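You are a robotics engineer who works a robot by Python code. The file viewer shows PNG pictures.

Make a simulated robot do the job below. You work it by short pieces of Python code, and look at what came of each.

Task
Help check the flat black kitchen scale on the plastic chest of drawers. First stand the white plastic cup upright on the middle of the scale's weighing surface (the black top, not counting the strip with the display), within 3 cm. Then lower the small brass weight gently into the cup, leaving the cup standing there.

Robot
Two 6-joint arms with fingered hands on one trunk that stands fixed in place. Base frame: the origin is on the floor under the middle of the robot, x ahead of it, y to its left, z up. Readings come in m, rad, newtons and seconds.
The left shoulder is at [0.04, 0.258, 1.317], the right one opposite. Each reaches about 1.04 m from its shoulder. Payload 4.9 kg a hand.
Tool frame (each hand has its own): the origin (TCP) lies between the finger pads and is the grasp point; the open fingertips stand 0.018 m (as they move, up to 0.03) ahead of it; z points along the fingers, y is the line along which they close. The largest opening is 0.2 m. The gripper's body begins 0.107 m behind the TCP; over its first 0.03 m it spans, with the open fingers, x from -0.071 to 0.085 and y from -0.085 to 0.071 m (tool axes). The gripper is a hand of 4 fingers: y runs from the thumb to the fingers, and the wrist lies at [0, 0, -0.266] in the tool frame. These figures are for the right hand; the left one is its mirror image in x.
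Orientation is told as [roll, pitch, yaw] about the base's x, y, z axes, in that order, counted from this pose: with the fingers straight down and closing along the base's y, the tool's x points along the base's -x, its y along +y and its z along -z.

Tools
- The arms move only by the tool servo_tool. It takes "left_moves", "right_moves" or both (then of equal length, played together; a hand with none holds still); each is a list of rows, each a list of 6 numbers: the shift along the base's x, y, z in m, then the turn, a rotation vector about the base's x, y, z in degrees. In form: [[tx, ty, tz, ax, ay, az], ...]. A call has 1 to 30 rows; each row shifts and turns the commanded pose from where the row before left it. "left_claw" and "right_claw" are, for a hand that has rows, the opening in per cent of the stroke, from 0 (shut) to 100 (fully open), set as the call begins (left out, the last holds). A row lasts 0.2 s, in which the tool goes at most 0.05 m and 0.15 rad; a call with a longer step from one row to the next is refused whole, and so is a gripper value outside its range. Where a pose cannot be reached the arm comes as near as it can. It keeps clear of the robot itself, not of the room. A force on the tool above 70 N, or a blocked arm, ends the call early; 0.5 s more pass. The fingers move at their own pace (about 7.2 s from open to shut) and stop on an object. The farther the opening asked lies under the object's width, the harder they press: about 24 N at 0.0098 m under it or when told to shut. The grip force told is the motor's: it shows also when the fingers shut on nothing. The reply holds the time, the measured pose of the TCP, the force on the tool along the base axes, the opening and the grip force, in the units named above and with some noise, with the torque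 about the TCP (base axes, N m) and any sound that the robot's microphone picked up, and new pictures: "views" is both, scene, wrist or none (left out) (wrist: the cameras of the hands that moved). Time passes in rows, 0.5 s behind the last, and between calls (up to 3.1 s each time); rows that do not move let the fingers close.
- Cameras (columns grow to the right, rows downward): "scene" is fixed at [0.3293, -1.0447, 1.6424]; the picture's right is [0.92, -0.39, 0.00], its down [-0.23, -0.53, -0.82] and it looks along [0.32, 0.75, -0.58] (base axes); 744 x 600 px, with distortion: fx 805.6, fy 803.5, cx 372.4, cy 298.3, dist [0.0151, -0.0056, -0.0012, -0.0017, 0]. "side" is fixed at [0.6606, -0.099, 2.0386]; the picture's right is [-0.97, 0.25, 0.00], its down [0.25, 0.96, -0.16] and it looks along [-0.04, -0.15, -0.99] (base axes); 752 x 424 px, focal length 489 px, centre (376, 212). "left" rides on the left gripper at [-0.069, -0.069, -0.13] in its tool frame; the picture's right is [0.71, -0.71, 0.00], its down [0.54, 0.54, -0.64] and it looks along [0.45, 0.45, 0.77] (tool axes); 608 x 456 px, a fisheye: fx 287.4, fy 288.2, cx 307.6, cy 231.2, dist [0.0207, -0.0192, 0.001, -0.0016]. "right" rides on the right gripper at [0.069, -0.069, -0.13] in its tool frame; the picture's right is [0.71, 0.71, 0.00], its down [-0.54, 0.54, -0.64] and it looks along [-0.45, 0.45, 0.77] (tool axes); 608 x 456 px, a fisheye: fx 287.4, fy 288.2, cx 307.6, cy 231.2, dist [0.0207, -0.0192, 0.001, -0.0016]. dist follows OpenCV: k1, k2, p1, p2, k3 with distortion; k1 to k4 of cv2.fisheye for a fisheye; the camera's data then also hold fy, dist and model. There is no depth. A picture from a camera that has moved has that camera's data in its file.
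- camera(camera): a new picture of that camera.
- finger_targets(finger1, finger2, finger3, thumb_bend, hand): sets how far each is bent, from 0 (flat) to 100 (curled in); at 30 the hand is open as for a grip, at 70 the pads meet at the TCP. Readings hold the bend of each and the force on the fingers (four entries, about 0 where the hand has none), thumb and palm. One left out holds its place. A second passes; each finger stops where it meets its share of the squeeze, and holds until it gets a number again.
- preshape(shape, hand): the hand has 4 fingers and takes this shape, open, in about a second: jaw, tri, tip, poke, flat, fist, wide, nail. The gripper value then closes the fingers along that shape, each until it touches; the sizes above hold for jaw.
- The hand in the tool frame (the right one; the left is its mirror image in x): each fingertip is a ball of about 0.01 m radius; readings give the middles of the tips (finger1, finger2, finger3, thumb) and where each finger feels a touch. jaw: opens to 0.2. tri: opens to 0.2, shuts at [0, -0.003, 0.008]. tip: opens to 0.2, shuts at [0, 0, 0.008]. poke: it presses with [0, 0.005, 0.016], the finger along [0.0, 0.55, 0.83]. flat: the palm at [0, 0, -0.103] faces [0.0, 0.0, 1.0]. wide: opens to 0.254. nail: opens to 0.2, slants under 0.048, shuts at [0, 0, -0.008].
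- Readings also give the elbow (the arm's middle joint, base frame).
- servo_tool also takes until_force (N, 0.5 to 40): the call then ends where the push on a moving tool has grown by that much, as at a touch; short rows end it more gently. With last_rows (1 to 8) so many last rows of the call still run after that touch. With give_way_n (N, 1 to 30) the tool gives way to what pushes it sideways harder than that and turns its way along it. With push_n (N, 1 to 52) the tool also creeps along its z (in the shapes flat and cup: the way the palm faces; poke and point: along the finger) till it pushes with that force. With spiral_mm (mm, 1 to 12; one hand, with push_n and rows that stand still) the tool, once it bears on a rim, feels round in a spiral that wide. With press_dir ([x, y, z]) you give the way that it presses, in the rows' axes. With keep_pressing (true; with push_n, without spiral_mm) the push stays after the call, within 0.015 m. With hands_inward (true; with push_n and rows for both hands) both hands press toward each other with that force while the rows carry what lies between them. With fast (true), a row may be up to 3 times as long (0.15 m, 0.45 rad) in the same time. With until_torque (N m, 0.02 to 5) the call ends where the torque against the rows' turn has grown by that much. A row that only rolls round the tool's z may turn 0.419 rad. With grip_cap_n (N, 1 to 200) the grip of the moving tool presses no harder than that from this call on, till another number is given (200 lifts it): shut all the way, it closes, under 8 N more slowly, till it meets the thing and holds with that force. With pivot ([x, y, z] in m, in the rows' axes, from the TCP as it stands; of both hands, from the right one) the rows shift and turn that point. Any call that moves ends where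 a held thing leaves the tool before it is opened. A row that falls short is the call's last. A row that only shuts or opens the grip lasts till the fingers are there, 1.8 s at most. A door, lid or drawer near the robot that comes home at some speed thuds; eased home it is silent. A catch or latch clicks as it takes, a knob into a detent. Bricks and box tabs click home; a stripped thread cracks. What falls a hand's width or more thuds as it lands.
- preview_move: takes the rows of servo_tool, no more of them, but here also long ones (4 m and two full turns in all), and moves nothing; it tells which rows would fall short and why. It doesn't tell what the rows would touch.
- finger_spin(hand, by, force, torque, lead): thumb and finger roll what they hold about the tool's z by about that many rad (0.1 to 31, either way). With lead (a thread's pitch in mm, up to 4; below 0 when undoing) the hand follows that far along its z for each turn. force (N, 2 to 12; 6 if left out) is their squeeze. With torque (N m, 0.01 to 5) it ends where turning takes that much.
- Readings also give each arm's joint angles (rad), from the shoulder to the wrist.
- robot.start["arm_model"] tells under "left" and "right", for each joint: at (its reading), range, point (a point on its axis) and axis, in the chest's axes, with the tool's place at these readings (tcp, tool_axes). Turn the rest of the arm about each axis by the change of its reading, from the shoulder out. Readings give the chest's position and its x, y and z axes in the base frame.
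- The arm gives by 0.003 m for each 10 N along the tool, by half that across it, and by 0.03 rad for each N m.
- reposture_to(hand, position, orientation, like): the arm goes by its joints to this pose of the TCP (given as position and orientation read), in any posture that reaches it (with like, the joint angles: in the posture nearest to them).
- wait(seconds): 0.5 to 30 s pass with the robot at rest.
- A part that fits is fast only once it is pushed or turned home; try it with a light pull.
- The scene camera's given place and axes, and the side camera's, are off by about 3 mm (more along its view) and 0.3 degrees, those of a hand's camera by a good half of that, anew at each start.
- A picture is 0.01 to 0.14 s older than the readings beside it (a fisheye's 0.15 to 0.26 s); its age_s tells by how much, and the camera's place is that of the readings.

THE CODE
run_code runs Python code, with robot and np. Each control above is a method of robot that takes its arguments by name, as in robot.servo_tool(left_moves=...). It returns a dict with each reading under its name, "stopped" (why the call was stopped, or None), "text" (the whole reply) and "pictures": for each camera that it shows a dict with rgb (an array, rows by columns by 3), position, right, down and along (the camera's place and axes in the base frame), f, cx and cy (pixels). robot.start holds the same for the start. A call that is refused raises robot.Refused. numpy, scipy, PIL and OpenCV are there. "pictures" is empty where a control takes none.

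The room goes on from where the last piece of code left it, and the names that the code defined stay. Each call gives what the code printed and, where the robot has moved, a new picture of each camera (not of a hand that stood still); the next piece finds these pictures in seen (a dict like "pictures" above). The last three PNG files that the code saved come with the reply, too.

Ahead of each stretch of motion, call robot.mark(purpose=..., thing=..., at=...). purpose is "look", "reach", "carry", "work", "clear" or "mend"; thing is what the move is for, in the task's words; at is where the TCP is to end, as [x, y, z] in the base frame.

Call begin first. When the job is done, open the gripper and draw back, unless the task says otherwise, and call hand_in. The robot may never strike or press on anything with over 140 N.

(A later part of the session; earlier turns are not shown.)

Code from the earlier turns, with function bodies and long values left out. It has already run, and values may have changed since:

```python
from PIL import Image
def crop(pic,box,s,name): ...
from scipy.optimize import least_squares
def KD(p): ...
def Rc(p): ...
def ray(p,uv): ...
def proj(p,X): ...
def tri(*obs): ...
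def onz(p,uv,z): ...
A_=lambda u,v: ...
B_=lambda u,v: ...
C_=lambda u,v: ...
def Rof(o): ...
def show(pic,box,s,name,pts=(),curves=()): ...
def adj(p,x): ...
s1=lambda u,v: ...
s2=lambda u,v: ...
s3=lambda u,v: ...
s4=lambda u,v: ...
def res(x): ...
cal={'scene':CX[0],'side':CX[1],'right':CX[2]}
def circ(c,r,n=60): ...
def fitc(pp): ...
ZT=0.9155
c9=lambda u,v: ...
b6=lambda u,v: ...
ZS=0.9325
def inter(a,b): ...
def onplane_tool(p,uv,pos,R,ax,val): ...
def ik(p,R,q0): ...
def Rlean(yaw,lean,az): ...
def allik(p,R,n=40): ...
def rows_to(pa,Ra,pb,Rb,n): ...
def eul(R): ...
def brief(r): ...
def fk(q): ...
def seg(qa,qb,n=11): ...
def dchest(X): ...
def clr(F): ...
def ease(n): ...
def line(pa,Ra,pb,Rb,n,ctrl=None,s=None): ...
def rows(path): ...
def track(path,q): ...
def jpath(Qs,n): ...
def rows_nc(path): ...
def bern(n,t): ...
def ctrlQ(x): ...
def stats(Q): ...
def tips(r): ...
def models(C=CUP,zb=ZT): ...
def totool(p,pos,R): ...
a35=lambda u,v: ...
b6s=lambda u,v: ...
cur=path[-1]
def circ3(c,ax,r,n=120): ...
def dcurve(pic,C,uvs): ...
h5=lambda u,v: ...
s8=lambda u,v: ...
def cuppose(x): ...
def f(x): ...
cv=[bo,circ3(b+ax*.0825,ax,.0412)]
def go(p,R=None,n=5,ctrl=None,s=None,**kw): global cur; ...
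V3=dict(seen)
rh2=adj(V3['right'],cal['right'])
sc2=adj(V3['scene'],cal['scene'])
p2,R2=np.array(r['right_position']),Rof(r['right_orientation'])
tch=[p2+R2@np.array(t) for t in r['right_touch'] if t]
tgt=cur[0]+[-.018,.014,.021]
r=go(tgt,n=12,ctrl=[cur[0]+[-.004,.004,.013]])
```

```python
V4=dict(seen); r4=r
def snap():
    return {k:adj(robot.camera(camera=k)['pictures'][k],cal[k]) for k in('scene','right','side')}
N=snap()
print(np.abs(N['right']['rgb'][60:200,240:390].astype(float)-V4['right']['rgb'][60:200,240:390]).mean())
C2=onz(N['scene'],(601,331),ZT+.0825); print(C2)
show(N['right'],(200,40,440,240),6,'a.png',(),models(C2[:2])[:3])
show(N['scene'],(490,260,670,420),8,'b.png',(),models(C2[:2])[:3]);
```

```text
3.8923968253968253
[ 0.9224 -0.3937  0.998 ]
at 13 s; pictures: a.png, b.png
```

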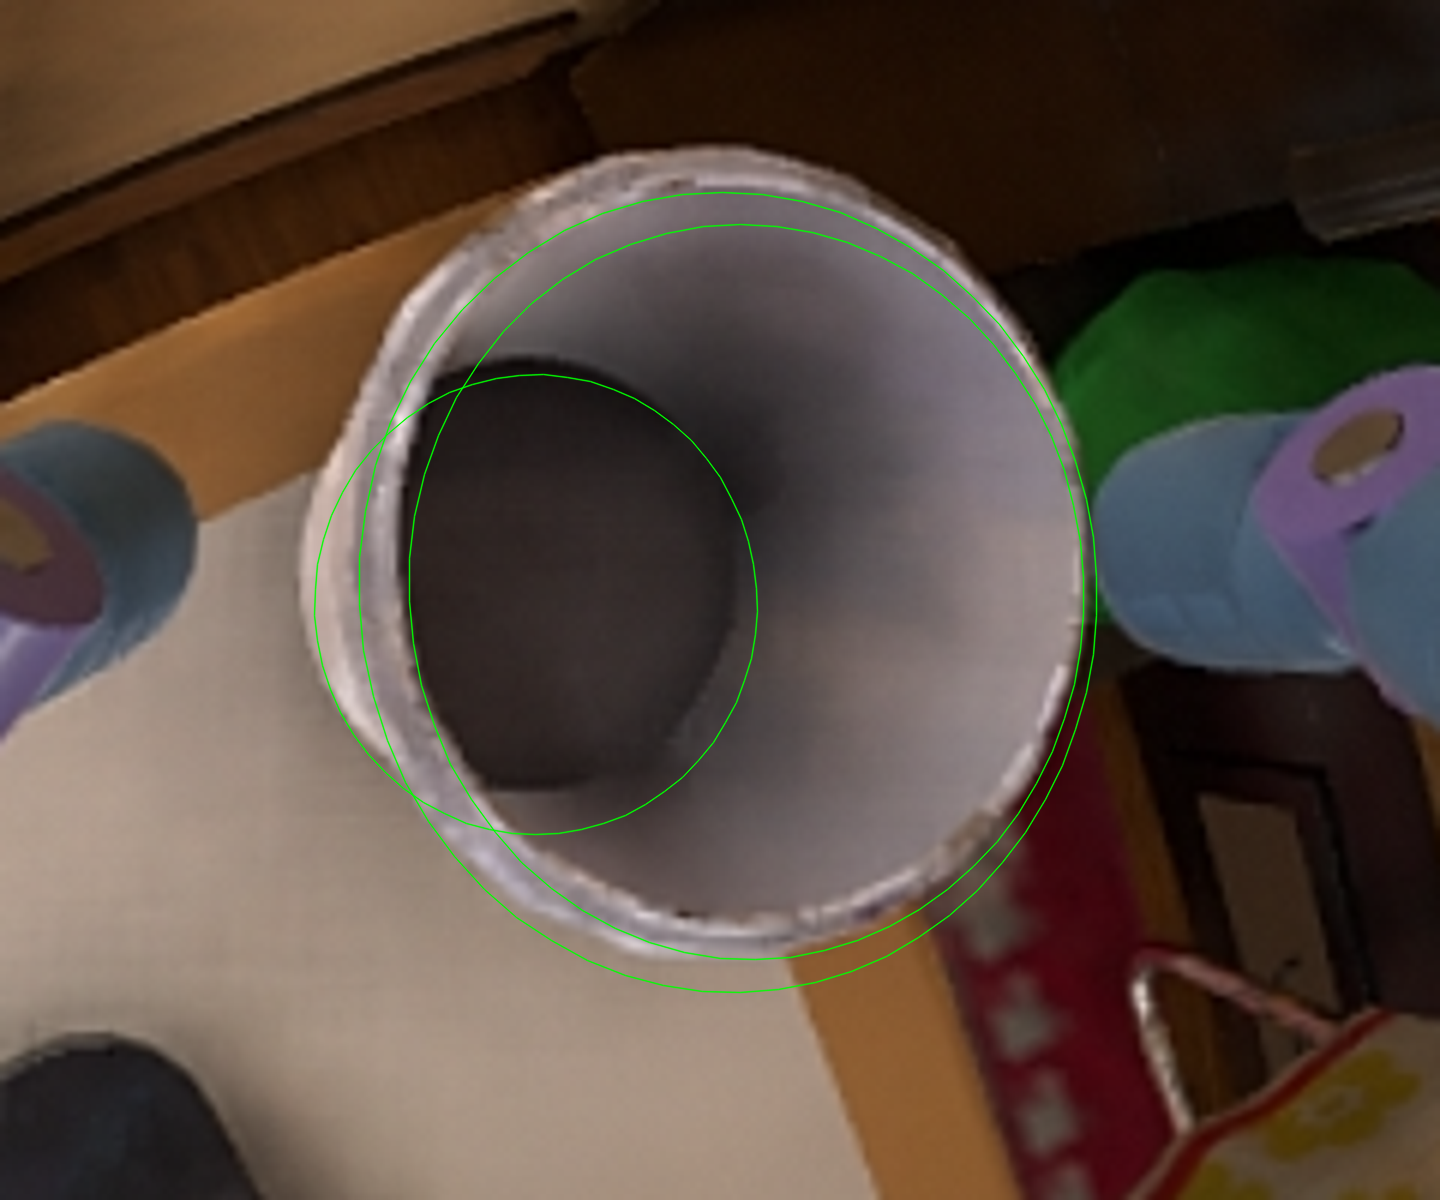

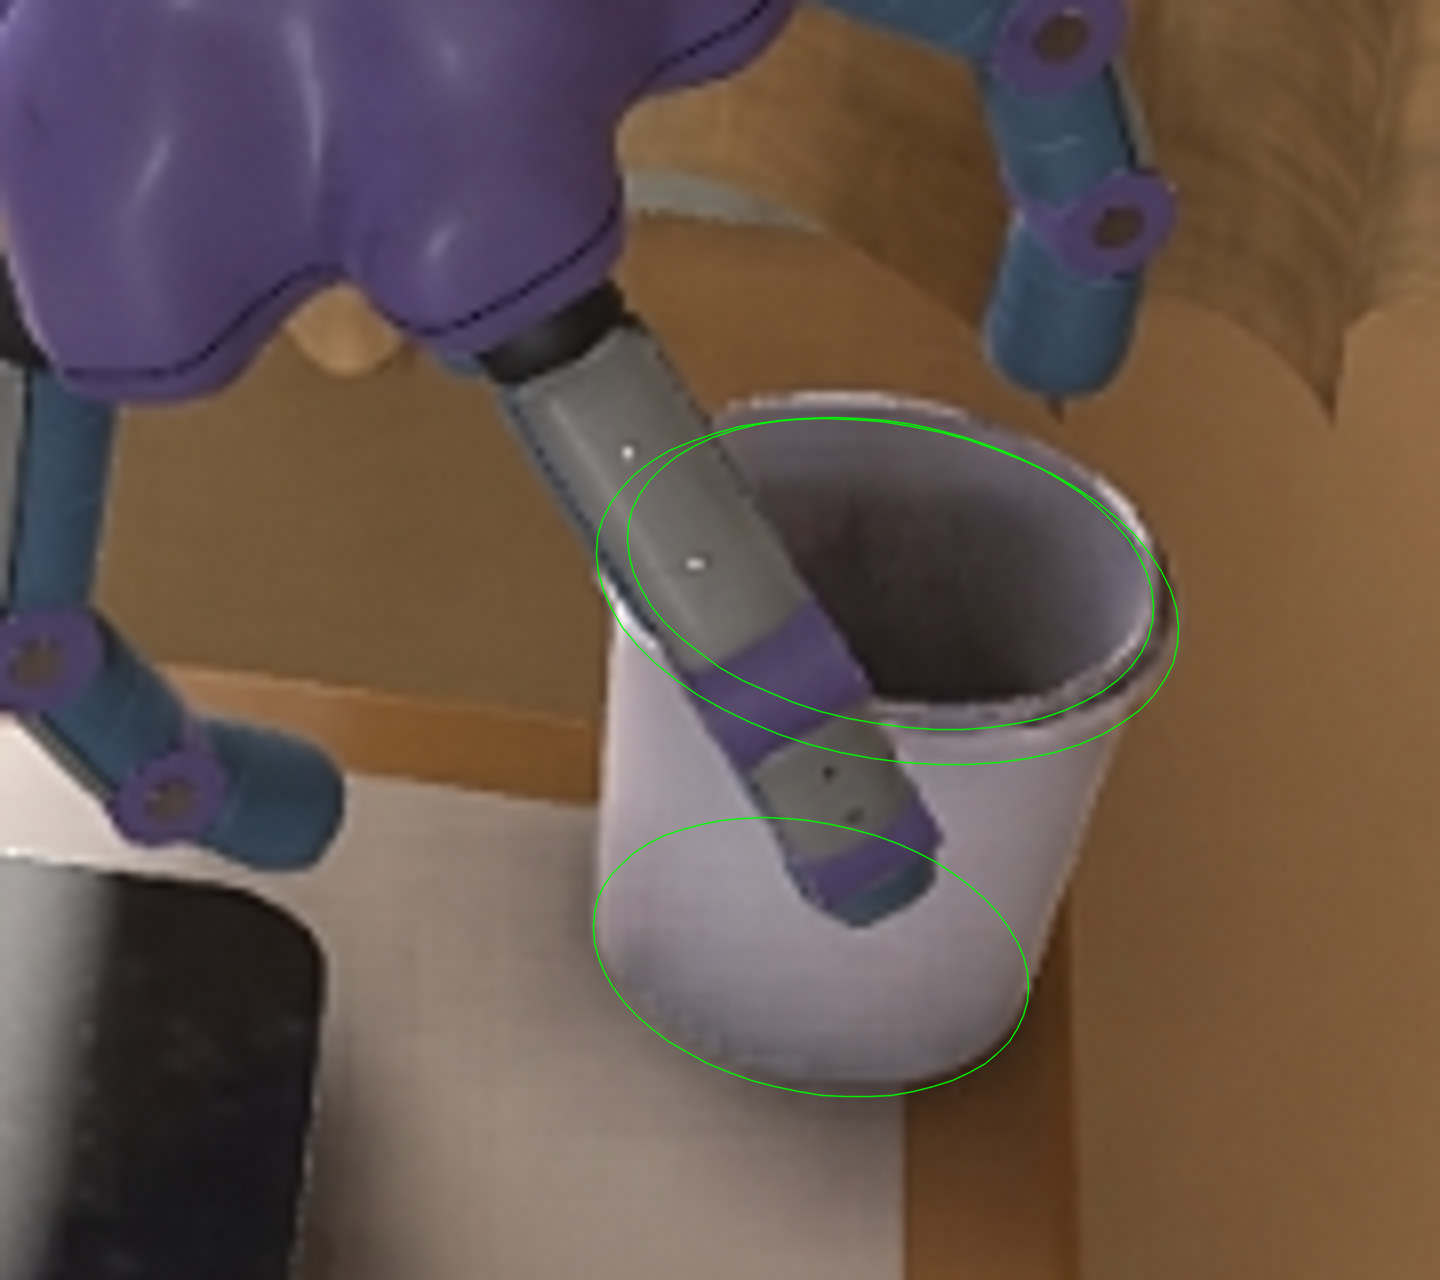

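```python
h6=lambda u,v:np.array((200+u/6,40+v/6)); s8=lambda u,v:np.array((490+u/8,260+v/8))
hin=[h6(*p) for p in[(402,560),(412,420),(460,315),(560,230),(700,193),(850,215),(960,285),(1050,420),(1075,560),(1050,690),(980,810),(860,893),(720,915),(600,880),(490,795),(425,685)]]
sin_=[s8(*p) for p in[(880,700),(980,703),(1070,688),(1130,650),(1155,590),(1120,510),(1040,450),(940,415),(830,405)]]
def f(x):
    top=circ([x[0],x[1],x[2]],x[3],120)
    return np.r_[dcurve(N['right'],top,hin),dcurve(N['scene'],top,sin_)]
s=least_squares(f,[.924,-.39,.998,.041],x_scale=.001); print(s.x,np.round(s.fun,1))
CUP=s.x[:2].copy()
Rg=Rlean(-190,35,-10); G=np.array([*CUP,.9815])-Rg[:,2]*.008
print(G,ik(G,Rg,r['right_joint angles']))
ctrl=[G+[-.008,0,.028]]
path=line(*cur,G,Rg,14,ctrl)
for p,R in path[::2]:
    T=p+np.array([[.075,0,.008],[0,.075,.008],[-.075,0,.008],[0,-.075,.008]])@R.T
    print(np.linalg.norm(T[:,:2]-CUP,axis=1),T[:,2])
t=robot.preview_move(right_moves=rows(path))['text']; print(t)
assert 'every row' in t and np.abs(s.fun).max()<4
robot.mark(purpose='reach',thing='white plastic cup',at=G.tolist())
r=go(G,Rg,14,ctrl,right_claw=68); brief(r)
```

```text
[ 0.9256 -0.39    0.9982  0.0411] [-0.8  0.6  1.4  0.4 -1.1 -0.8 -0.2  0.4  0.4  0.1  0.3 -0.  -0.1 -0.3 -0.  -0.1 -0.3 -0.5  0.1  0.2  0.3  0.1  0.  -0.2 -0.5]
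[ 0.9211 -0.3892  0.9881] (array([ 1.0558,  0.1504,  0.    ,  0.6981,  0.422 , -1.3562,  2.0157]), np.float64(2.1419280200504412e-12))
[0.023  0.102  0.1125 0.076 ] [1.0531 1.0145 0.9759 1.0145]
[0.0253 0.0988 0.1081 0.0747] [1.0527 1.0139 0.975  1.0139]
[0.0335 0.0907 0.0959 0.0724] [1.0508 1.0112 0.9716 1.0112]
[0.043  0.0837 0.084  0.0719] [1.047  1.0066 0.9662 1.0066]
[0.0511 0.0791 0.0744 0.0727] [1.0416 1.0003 0.9591 1.0003]
[0.0571 0.0764 0.067  0.074 ] [1.0346 0.9925 0.9504 0.9925]
[0.0606 0.0752 0.0626 0.0748] [1.0272 0.9844 0.9417 0.9844]
[0.0614 0.075  0.0614 0.075 ] [1.0245 0.9815 0.9385 0.9815]
every row is in reach
right fingertips at the last pose, as now bent (base frame): [[0.982, -0.4, 1.022], [0.913, -0.459, 0.982], [0.869, -0.38, 0.943], [0.937, -0.321, 0.982]]
stopped None
clock 16.4
right_position [0.9205, -0.3889, 0.9881]
right_orientation [0.002, 0.608, 2.968]
right_ft_force [0.1, -0.6, -0.6]
right_torque [0.0, -0.03, 0.04]
right_gripper_width 0.1356
right_gripper_force 0.2
right_shape jaw
right_bend [43.0, 43.0, 43.0, 43.0]
right_finger forces [0.1, 0.0, 0.0, 0.0, 0.1, 0.0]
right_fingertips [[0.0777, 0.0013, 0.0078], [-0.0004, 0.0769, 0.0081], [-0.0772, -0.0003, 0.0076], [-0.0001, -0.0772, 0.0082]]
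right_joint angles [1.052, 0.148, 0.0, 0.707, 0.421, -1.367, 2.023]
right_elbow [0.3749, -0.3139, 1.164]
right joints allow a turn about the tool's z of [0.873, -4.887]
at 16 s; pictures: scene, right, side
```

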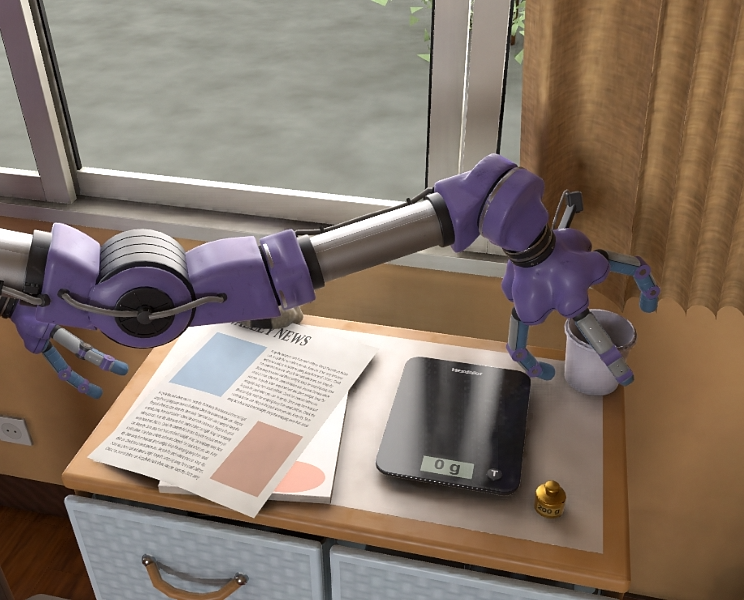

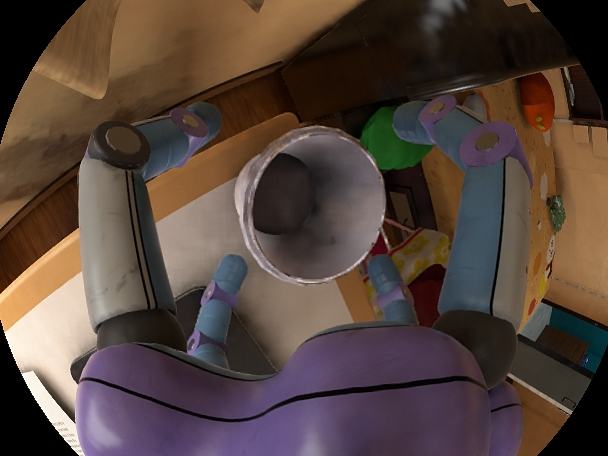

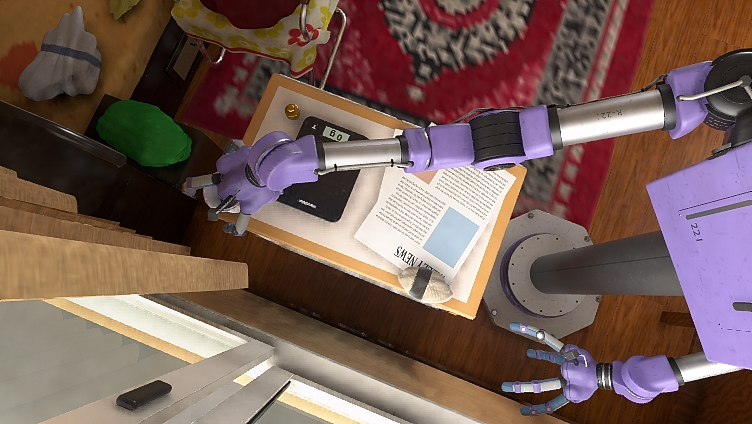

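```python
V5=dict(seen)
show(adj(seen['right'],cal['right']),(150,80,450,320),4,'a.png',list(tips(r))+[cur[0]+cur[1][:,2]*.008],models(CUP)[:3])
robot.mark(purpose='reach',thing='white plastic cup',at=G.tolist())
r=robot.finger_targets(hand='right',finger2=55,thumb_bend=55); brief(r)
```

```text
stopped None
clock 17.7
right_position [0.9205, -0.3888, 0.9881]
right_orientation [0.002, 0.608, 2.968]
right_ft_force [-0.4, 0.5, 0.5]
right_torque [0.04, 0.02, 0.01]
right_gripper_width 0.0813
right_gripper_force 0.1
right_shape fingers
right_bend [43.0, 48.0, 43.0, 51.0]
right_finger forces [0.1, 0.0, 0.0, 0.0, 0.0, 0.1]
right_fingertips [[0.0777, 0.0013, 0.0078], [0.0, 0.0642, 0.0086], [-0.0772, -0.0003, 0.0076], [-0.0006, -0.0583, 0.0083]]
right_joint angles [1.052, 0.148, 0.0, 0.707, 0.421, -1.367, 2.023]
right_elbow [0.3749, -0.3139, 1.164]
right_mean force [0.07, 0.15, 0.04]
at 18 s; pictures: scene, right, side, a.png
```

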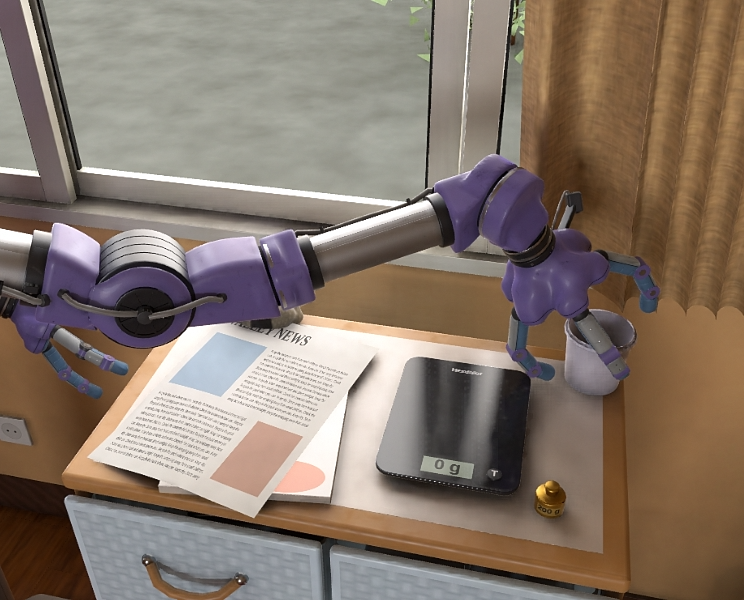

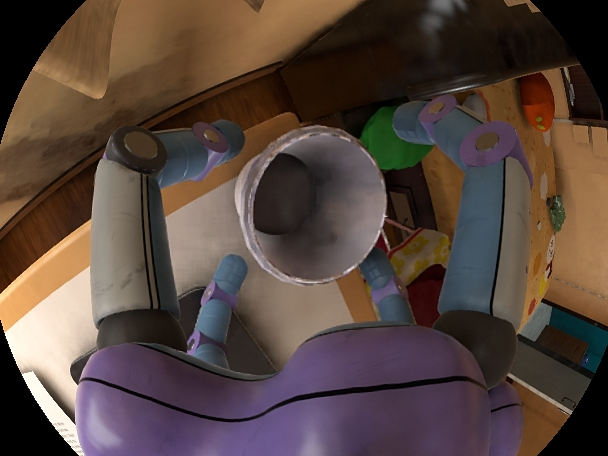

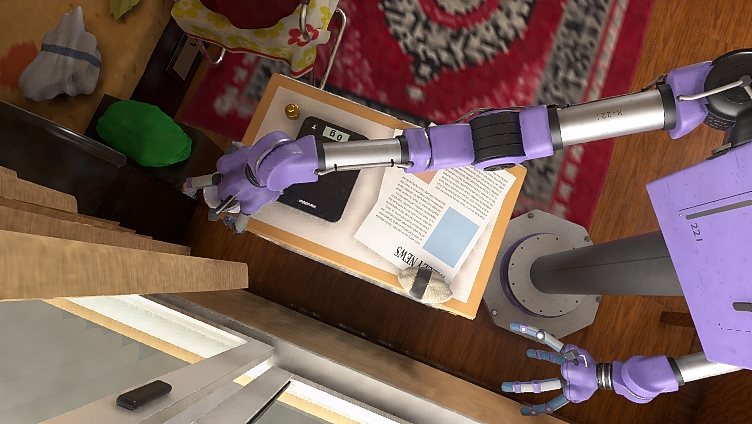

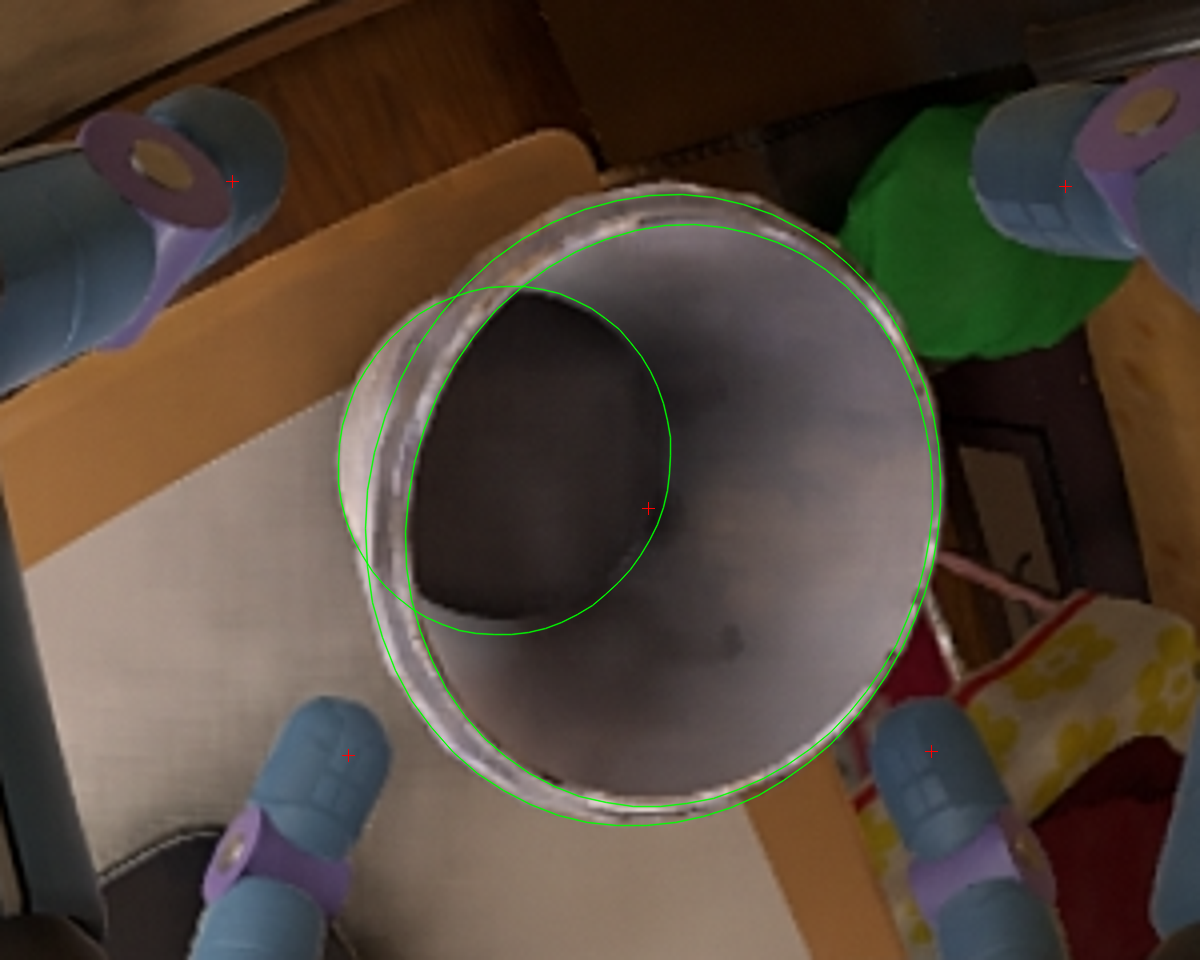

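```python
V6=dict(seen)
r=robot.wait(seconds=1.0); brief(r)
N=snap()
Image.fromarray(np.hstack([show(v['right'],(180,90,430,310),2.5,None) for v in (V5,V6,N)])).save('a.png')
```

```text
stopped None
clock 18.7
right_position [0.9205, -0.3888, 0.9881]
right_orientation [0.002, 0.608, 2.968]
right_ft_force [-1.0, -0.1, 0.2]
right_torque [-0.02, 0.0, 0.0]
right_gripper_width 0.0755
right_gripper_force 0.0
right_shape fingers
right_bend [43.0, 51.0, 43.0, 55.0]
right_finger forces [0.1, 0.0, 0.0, 0.0, 0.1, 0.0]
right_fingertips [[0.0777, 0.0013, 0.0078], [0.0, 0.0565, 0.0089], [-0.0772, -0.0003, 0.0076], [-0.0011, -0.0478, 0.0079]]
right_joint angles [1.052, 0.148, 0.0, 0.707, 0.421, -1.367, 2.023]
right_elbow [0.3749, -0.3139, 1.164]
right_mean force [0.14, -0.13, -0.02]
at 19 s; pictures: scene, right, side, a.png
```

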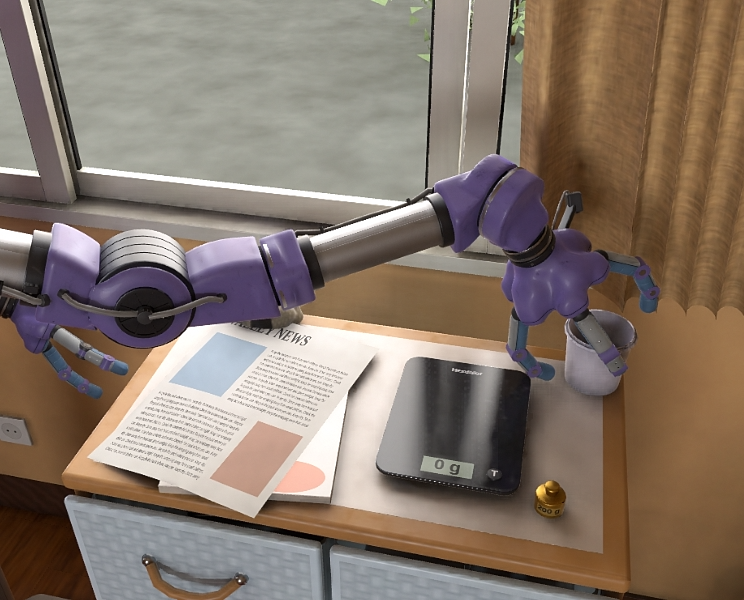

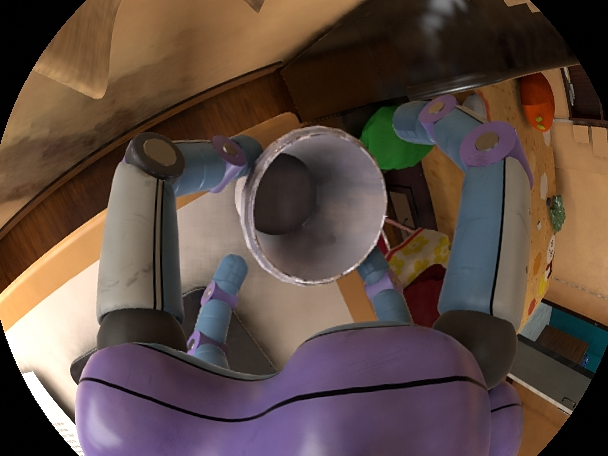

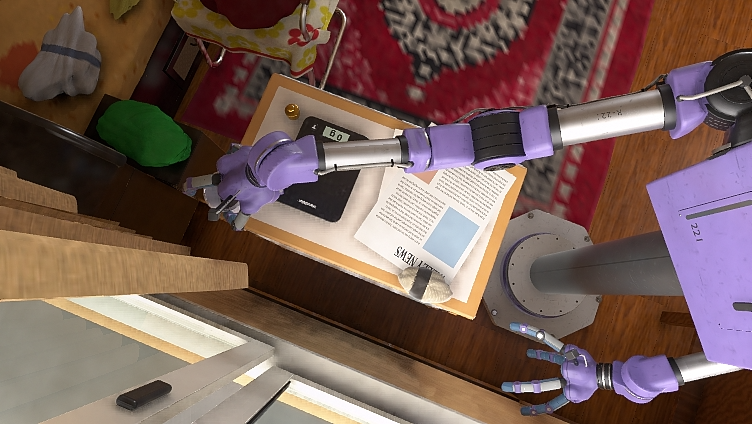

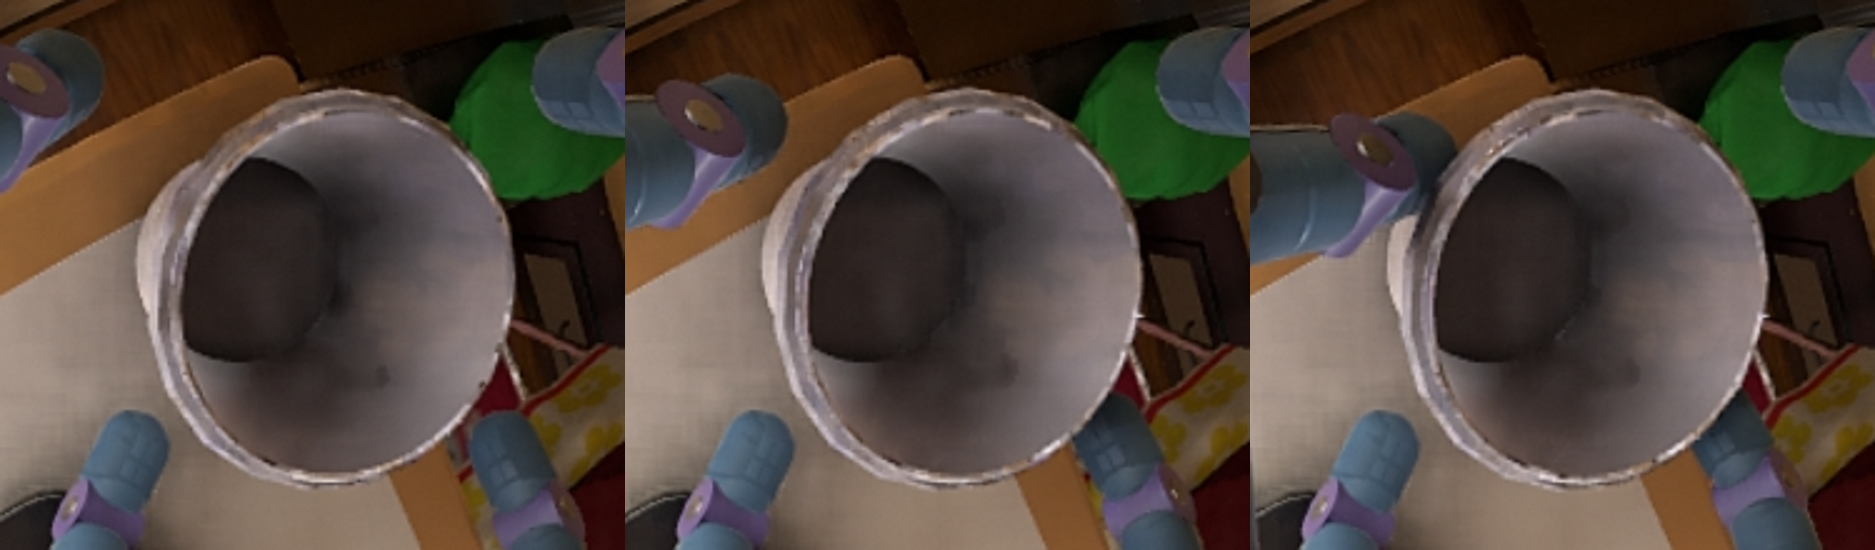

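```python
r=robot.wait(seconds=1.0); brief(r)
```

```text
stopped None
clock 19.7
right_position [0.9205, -0.3889, 0.988]
right_orientation [0.002, 0.608, 2.968]
right_ft_force [0.4, -0.2, -0.9]
right_torque [-0.03, -0.01, -0.06]
right_gripper_width 0.0756
right_gripper_force 1.1
right_shape fingers
right_bend [43.0, 54.0, 43.0, 54.0]
right_finger forces [0.0, 1.4, 0.0, 0.0, 1.4, 0.1]
right_fingertips [[0.0777, 0.0013, 0.0078], [0.0002, 0.0501, 0.0084], [-0.0772, -0.0003, 0.0076], [-0.0011, -0.0478, 0.0079]]
right_joint angles [1.052, 0.148, 0.0, 0.707, 0.421, -1.367, 2.023]
right_elbow [0.3749, -0.3139, 1.164]
right_mean force [0.05, 0.22, -0.05]
right_touch [None, [-0.0003, 0.0413, 0.0074], None, [0.0007, -0.039, 0.0086]]
at 20 s; pictures: scene, side
```

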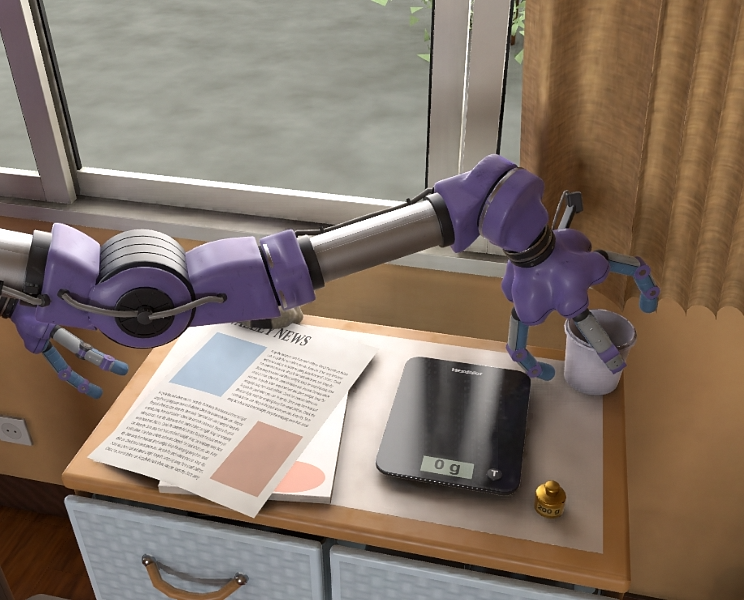

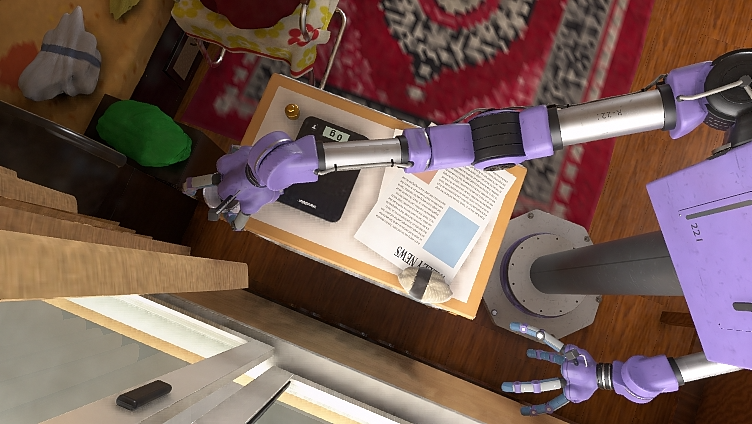

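```python
r=robot.finger_targets(hand='right',finger2=57,thumb_bend=56.5); brief(r)
```

```text
stopped None
clock 20.6
right_position [0.9206, -0.3888, 0.9886]
right_orientation [0.002, 0.608, 2.968]
right_ft_force [0.6, -0.3, 0.9]
right_torque [-0.05, -0.03, -0.02]
right_gripper_width 0.0742
right_gripper_force 3.6
right_shape fingers
right_bend [43.0, 53.0, 43.0, 57.0]
right_finger forces [0.1, 3.0, 0.0, 0.1, 3.5, 0.0]
right_fingertips [[0.0777, 0.0013, 0.0078], [-0.0009, 0.0524, 0.0084], [-0.0772, -0.0003, 0.0076], [-0.0001, -0.0446, 0.0094]]
right_joint angles [1.052, 0.148, 0.0, 0.709, 0.421, -1.367, 2.023]
right_elbow [0.3749, -0.3139, 1.164]
right_mean force [0.15, -0.15, 0.11]
right_touch [None, [-0.0004, 0.0435, 0.0068], None, [0.001, -0.0368, 0.0089]]
at 21 s; pictures: scene, side
```

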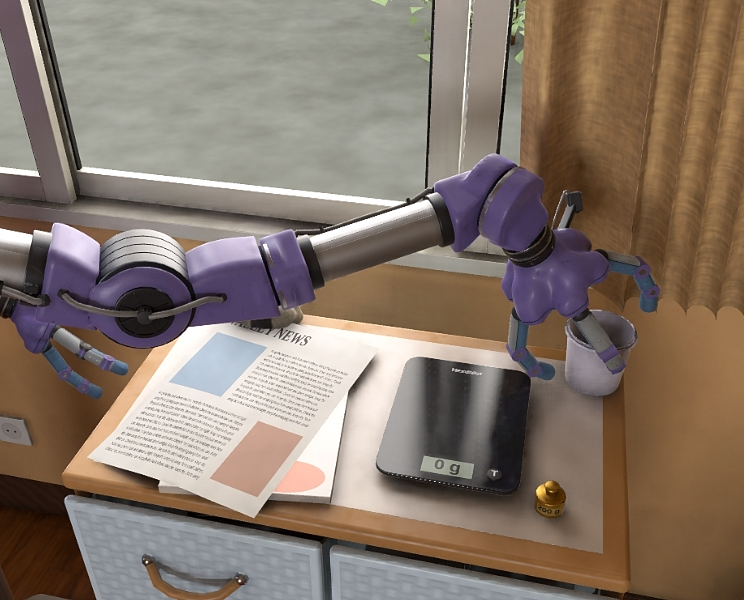

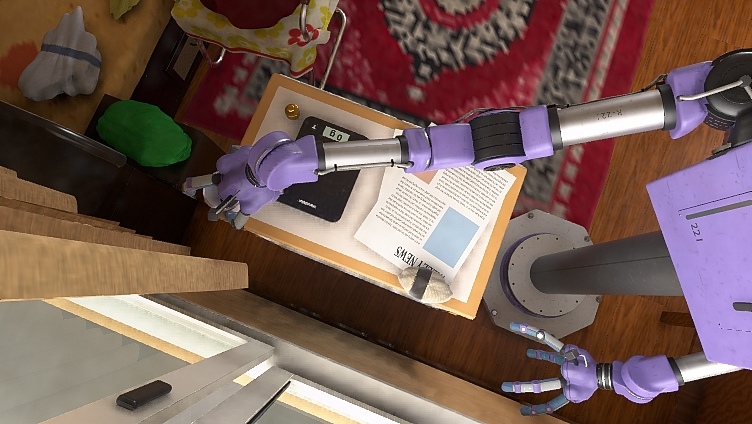

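```python
MID=np.array([.725,-.390])
off=cur[1]@np.array([0,.003,.008])
PL=np.array([*(MID-off[:2]),cur[0][2]+ZS-ZT])
tgt=PL+[0,0,.014]; ctrl=[cur[0]+[0,0,.075],cur[0]+[-.05,0,.075],tgt+[.03,0,.045],tgt+[0,0,.04]]
path=line(*cur,tgt,cur[1],22,ctrl); t=robot.preview_move(right_moves=rows(path))['text']; print(t); assert 'every row' in t
print(np.array([p for p,_ in path]))
robot.mark(purpose='carry',thing='white plastic cup',at=PL.tolist())
r=go(tgt,None,22,ctrl); brief(r); print(cur[0])
```

```text
every row is in reach
right fingertips at the last pose, as now bent (base frame): [[0.787, -0.398, 1.057], [0.716, -0.438, 1.012], [0.663, -0.376, 0.969], [0.734, -0.343, 1.012]]
[[ 0.9211 -0.3892  0.9881]
 [ 0.9211 -0.3892  0.9901]
 [ 0.9209 -0.3892  0.9959]
 [ 0.9199 -0.3892  1.0049]
 [ 0.9171 -0.3892  1.0157]
 [ 0.9114 -0.3892  1.0272]
 [ 0.9012 -0.3891  1.0381]
 [ 0.8878 -0.3889  1.0462]
 [ 0.8718 -0.3887  1.0519]
 [ 0.8538 -0.3884  1.0557]
 [ 0.8345 -0.3881  1.058 ]
 [ 0.8148 -0.3877  1.059 ]
 [ 0.7955 -0.3874  1.0589]
 [ 0.7773 -0.3871  1.0576]
 [ 0.7609 -0.3868  1.0553]
 [ 0.7469 -0.3866  1.0518]
 [ 0.7358 -0.3864  1.047 ]
 [ 0.7278 -0.3863  1.0406]
 [ 0.7237 -0.3863  1.0341]
 [ 0.7218 -0.3863  1.0281]
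 [ 0.7212 -0.3862  1.0233]
 [ 0.721  -0.3862  1.0201]
 [ 0.721  -0.3862  1.0191]]
stopped None
clock 25.3
right_position [0.7199, -0.3861, 1.0205]
right_orientation [0.0, 0.608, 2.968]
right_ft_force [0.3, -0.4, -0.8]
right_torque [0.0, 0.0, -0.02]
right_gripper_width 0.0741
right_gripper_force 2.7
right_shape fingers
right_bend [43.0, 53.0, 43.0, 57.0]
right_finger forces [0.1, 3.3, 0.0, 0.1, 3.1, 0.1]
right_fingertips [[0.0777, 0.0013, 0.0078], [-0.0026, 0.0514, 0.0087], [-0.0772, -0.0003, 0.0076], [-0.0001, -0.0446, 0.0094]]
right_joint angles [0.494, 0.305, 0.0, 1.744, 0.866, -2.004, 2.424]
right_elbow [0.237, -0.3694, 1.0217]
right_touch [None, [-0.0023, 0.0446, 0.0079], None, [0.0009, -0.0375, 0.0096]]
right joints allow a turn about the tool's z of [0.524, -5.411]
[ 0.721  -0.3862  1.0191]
at 25 s; pictures: scene, right, side
```

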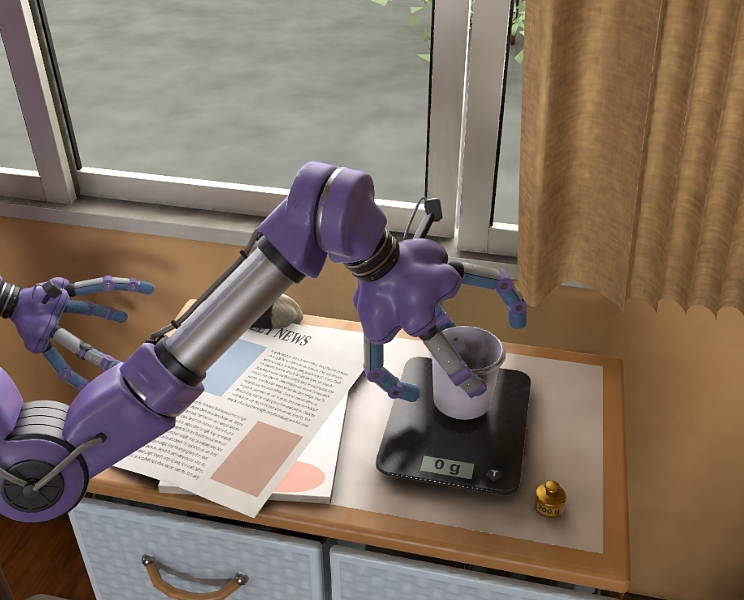

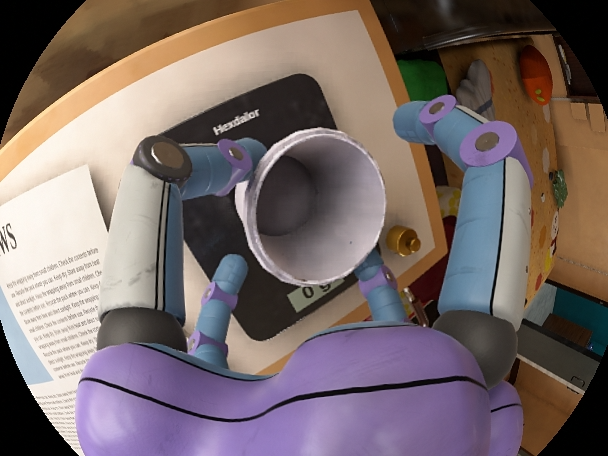

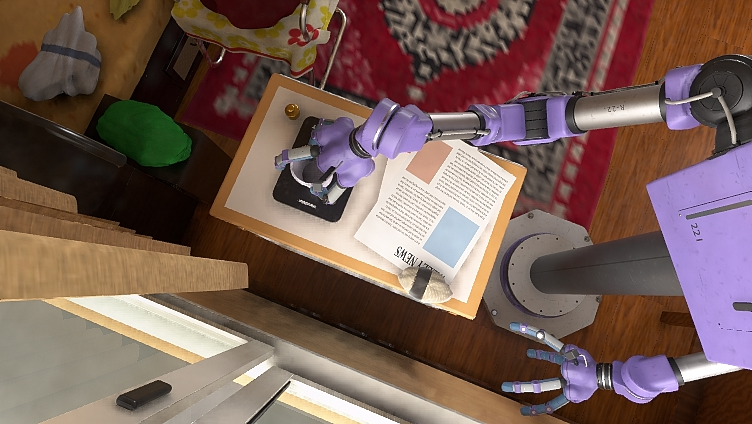

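```python
V7=dict(seen); r7=r; cur7=cur
robot.mark(purpose='carry',thing='white plastic cup',at=PL.tolist())
r=go(PL+[0,0,-.0015],None,6,s=np.array([0,.25,.5,.68,.82,.92,1]),until_force=2); brief(r); print(cur[0])
N=snap()
show(N['scene'],(370,300,570,510),5,'a.png',(),models(MID,ZS)); show(N['right'],(150,60,460,350),4,'b.png',(),models(MID,ZS));
```

```text
stopped stopped in row 6 (right hand): the force on the tool changed by as much as was asked; the commanded pose now lies on the row's line, as far along as the tool got
clock 27.2
right_position [0.7195, -0.3855, 1.0064]
right_orientation [0.002, 0.608, 2.968]
right_ft_force [0.4, 0.0, -0.3]
right_torque [-0.05, 0.01, 0.02]
right_gripper_width 0.0741
right_gripper_force 3.0
right_shape fingers
right_bend [43.0, 53.0, 43.0, 57.0]
right_finger forces [0.0, 3.2, 0.0, 0.0, 3.3, 0.0]
right_fingertips [[0.0777, 0.0013, 0.0078], [-0.0007, 0.0521, 0.0091], [-0.0772, -0.0003, 0.0076], [-0.0001, -0.0446, 0.0094]]
right_joint angles [0.471, 0.302, 0.0, 1.74, 0.84, -1.963, 2.403]
right_elbow [0.2327, -0.3708, 1.0159]
right_touch [None, [-0.0006, 0.0432, 0.0077], None, [0.0006, -0.037, 0.0093]]
right joints allow a turn about the tool's z of [0.524, -5.411]
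stopped in row 6 (right hand) the force on the tool changed by as much as was asked; the commanded pose now lies on the row's line, as far along as the tool got
[ 0.721  -0.3862  1.0036]
at 27 s; pictures: scene, right, side, a.png, b.png
```

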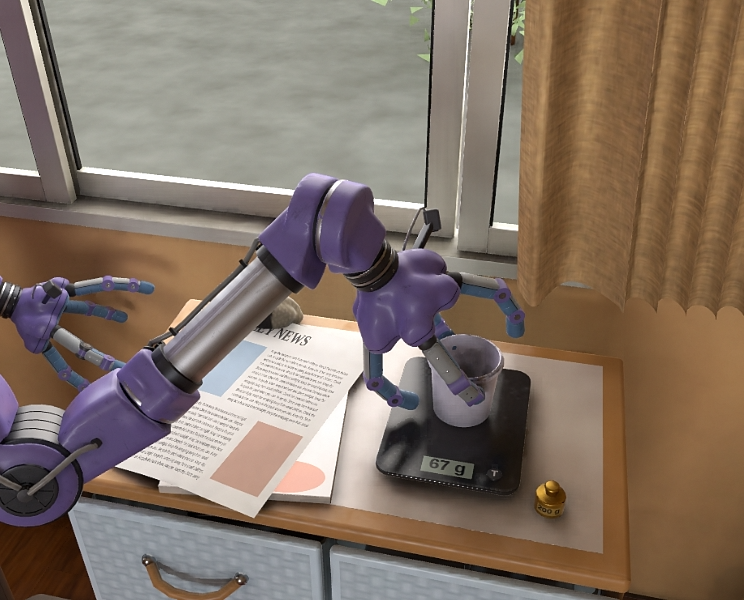

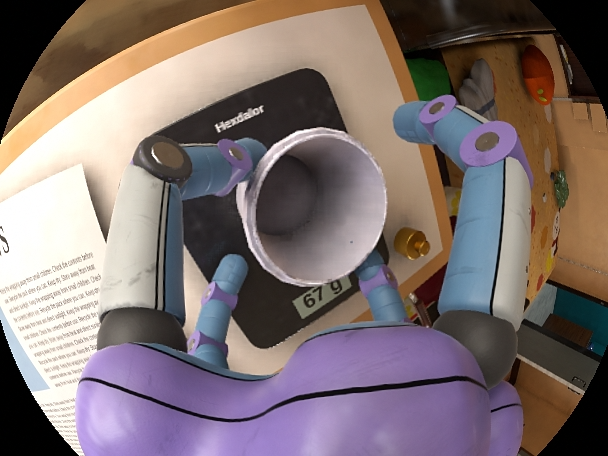

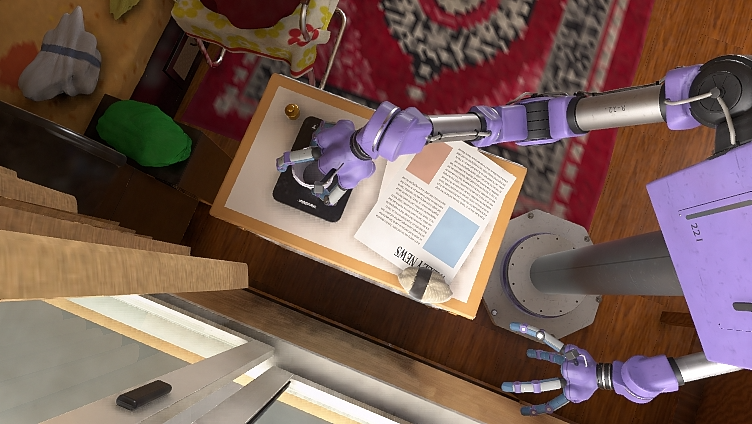

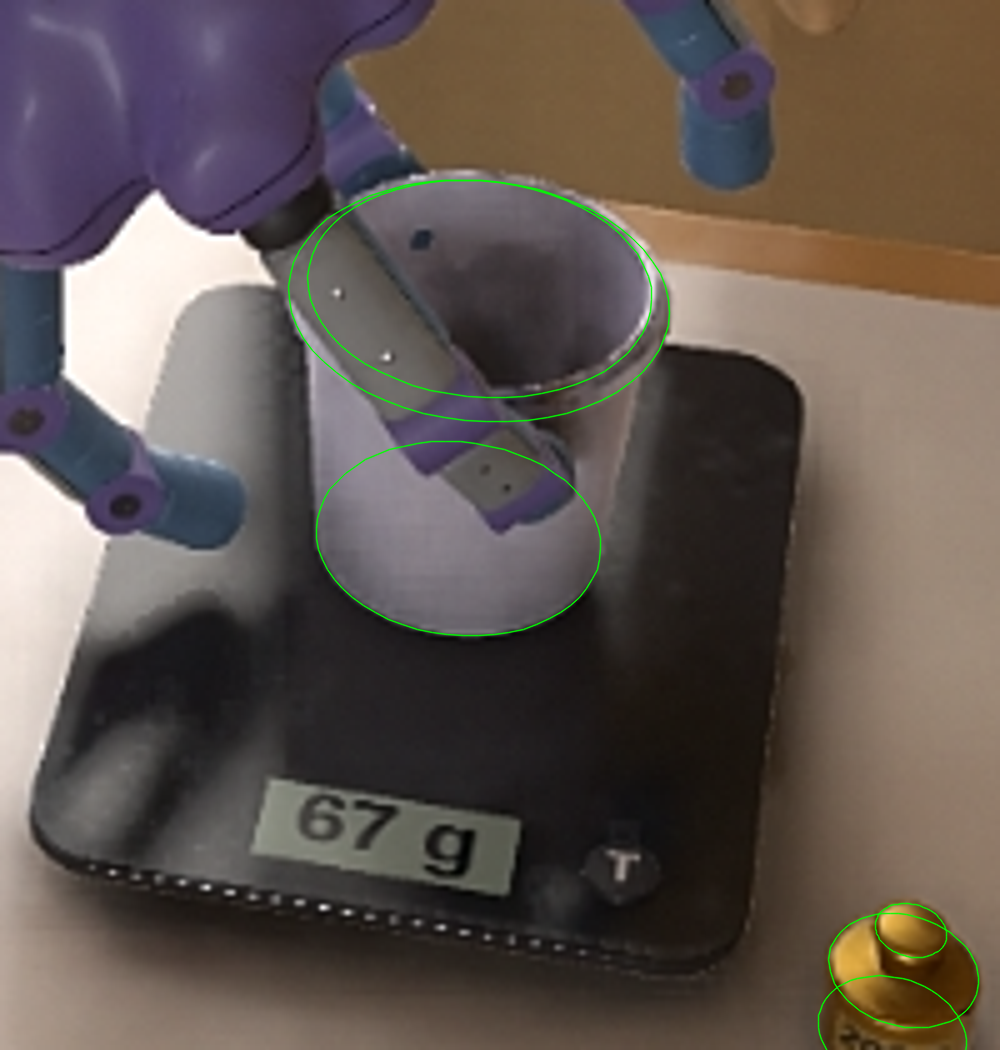

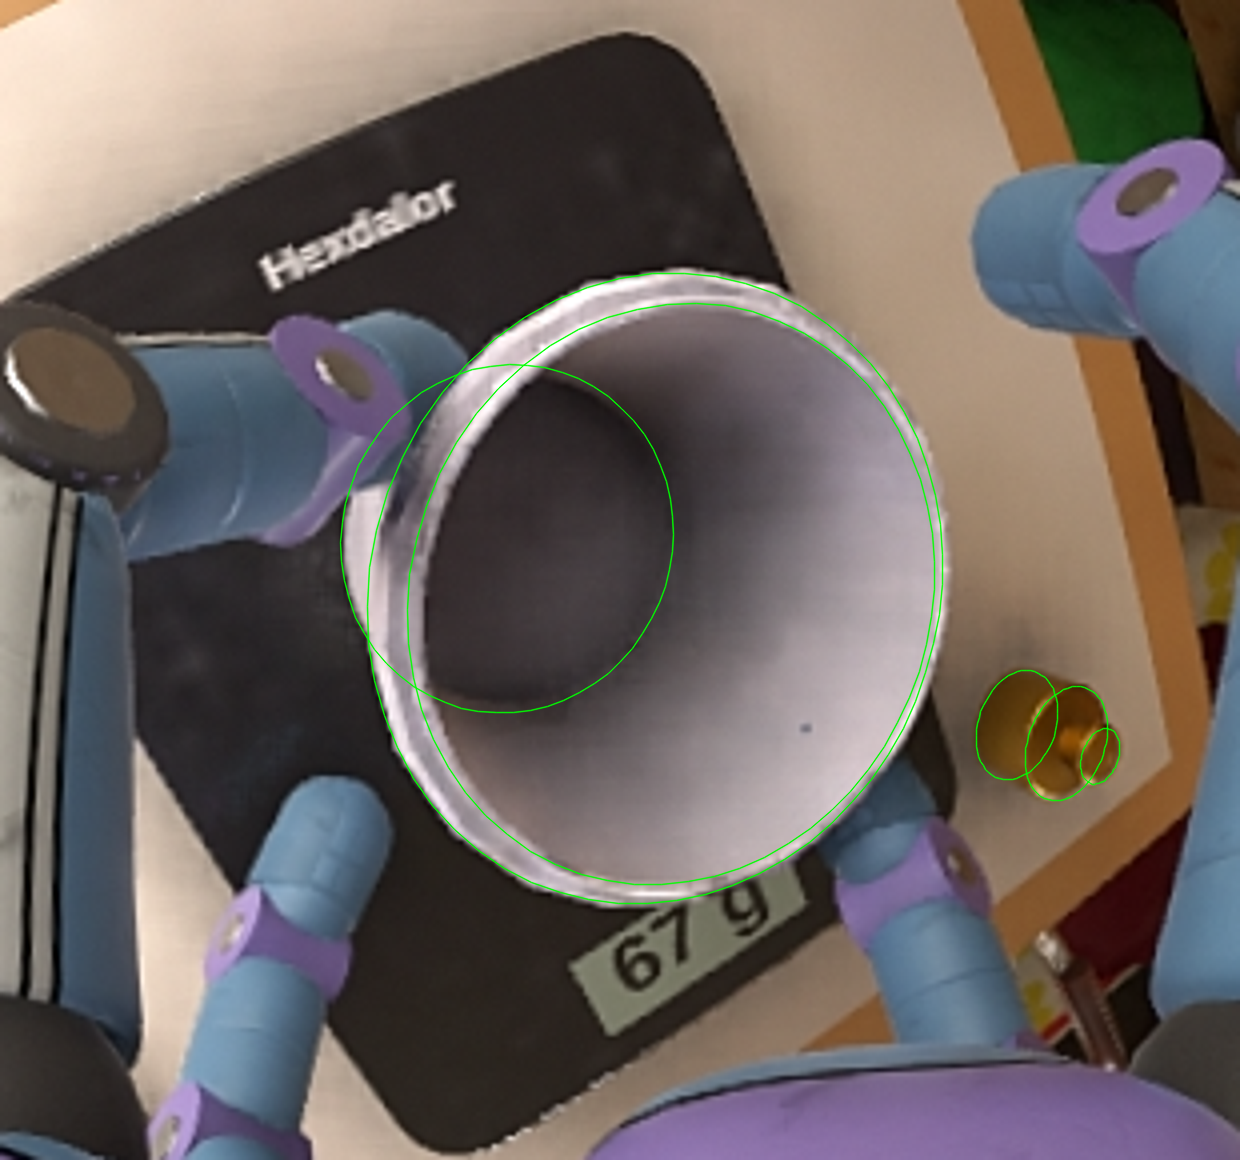

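```python
V8=dict(seen); r8=r
cur=(np.array([cur[0][0],cur[0][1],1.005]),cur[1])
robot.mark(purpose='clear',thing='white plastic cup',at=cur[0].tolist())
r=robot.finger_targets(hand='right',finger2=37,thumb_bend=37); brief(r)
ims=[robot.camera(camera='right')['pictures']['right'] for _ in range(4)]
av=dict(ims[0]); av['rgb']=np.mean([i['rgb'] for i in ims],0); RH9=adj(av,cal['right'])
ims=[robot.camera(camera='scene')['pictures']['scene'] for _ in range(4)]
av=dict(ims[0]); av['rgb']=np.mean([i['rgb'] for i in ims],0); SC9=adj(av,cal['scene'])
gam=lambda a:(255*(a/255.)**.7).astype(np.uint8)
Image.fromarray(gam(np.hstack([show(RH9,(388,220,438,270),16,None),show(SC9,(525,474,575,524),16,None)]))).save('a.png')
```

```text
stopped None
clock 28.5
right_position [0.7195, -0.3857, 1.0065]
right_orientation [0.002, 0.608, 2.968]
right_ft_force [0.4, 0.4, -0.8]
right_torque [-0.03, 0.0, 0.0]
right_gripper_width 0.0868
right_gripper_force 0.1
right_shape fingers
right_bend [43.0, 47.0, 43.0, 51.0]
right_finger forces [0.0, 0.0, 0.0, 0.1, 0.1, 0.1]
right_fingertips [[0.0777, 0.0013, 0.0078], [0.0001, 0.0655, 0.0107], [-0.0772, -0.0003, 0.0076], [-0.0001, -0.0652, 0.0119]]
right_joint angles [0.473, 0.302, 0.0, 1.74, 0.841, -1.963, 2.403]
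right_elbow [0.231, -0.3684, 1.0156]
right_mean force [-0.01, -0.04, -0.22]
at 28 s; pictures: scene, right, side, a.png
```

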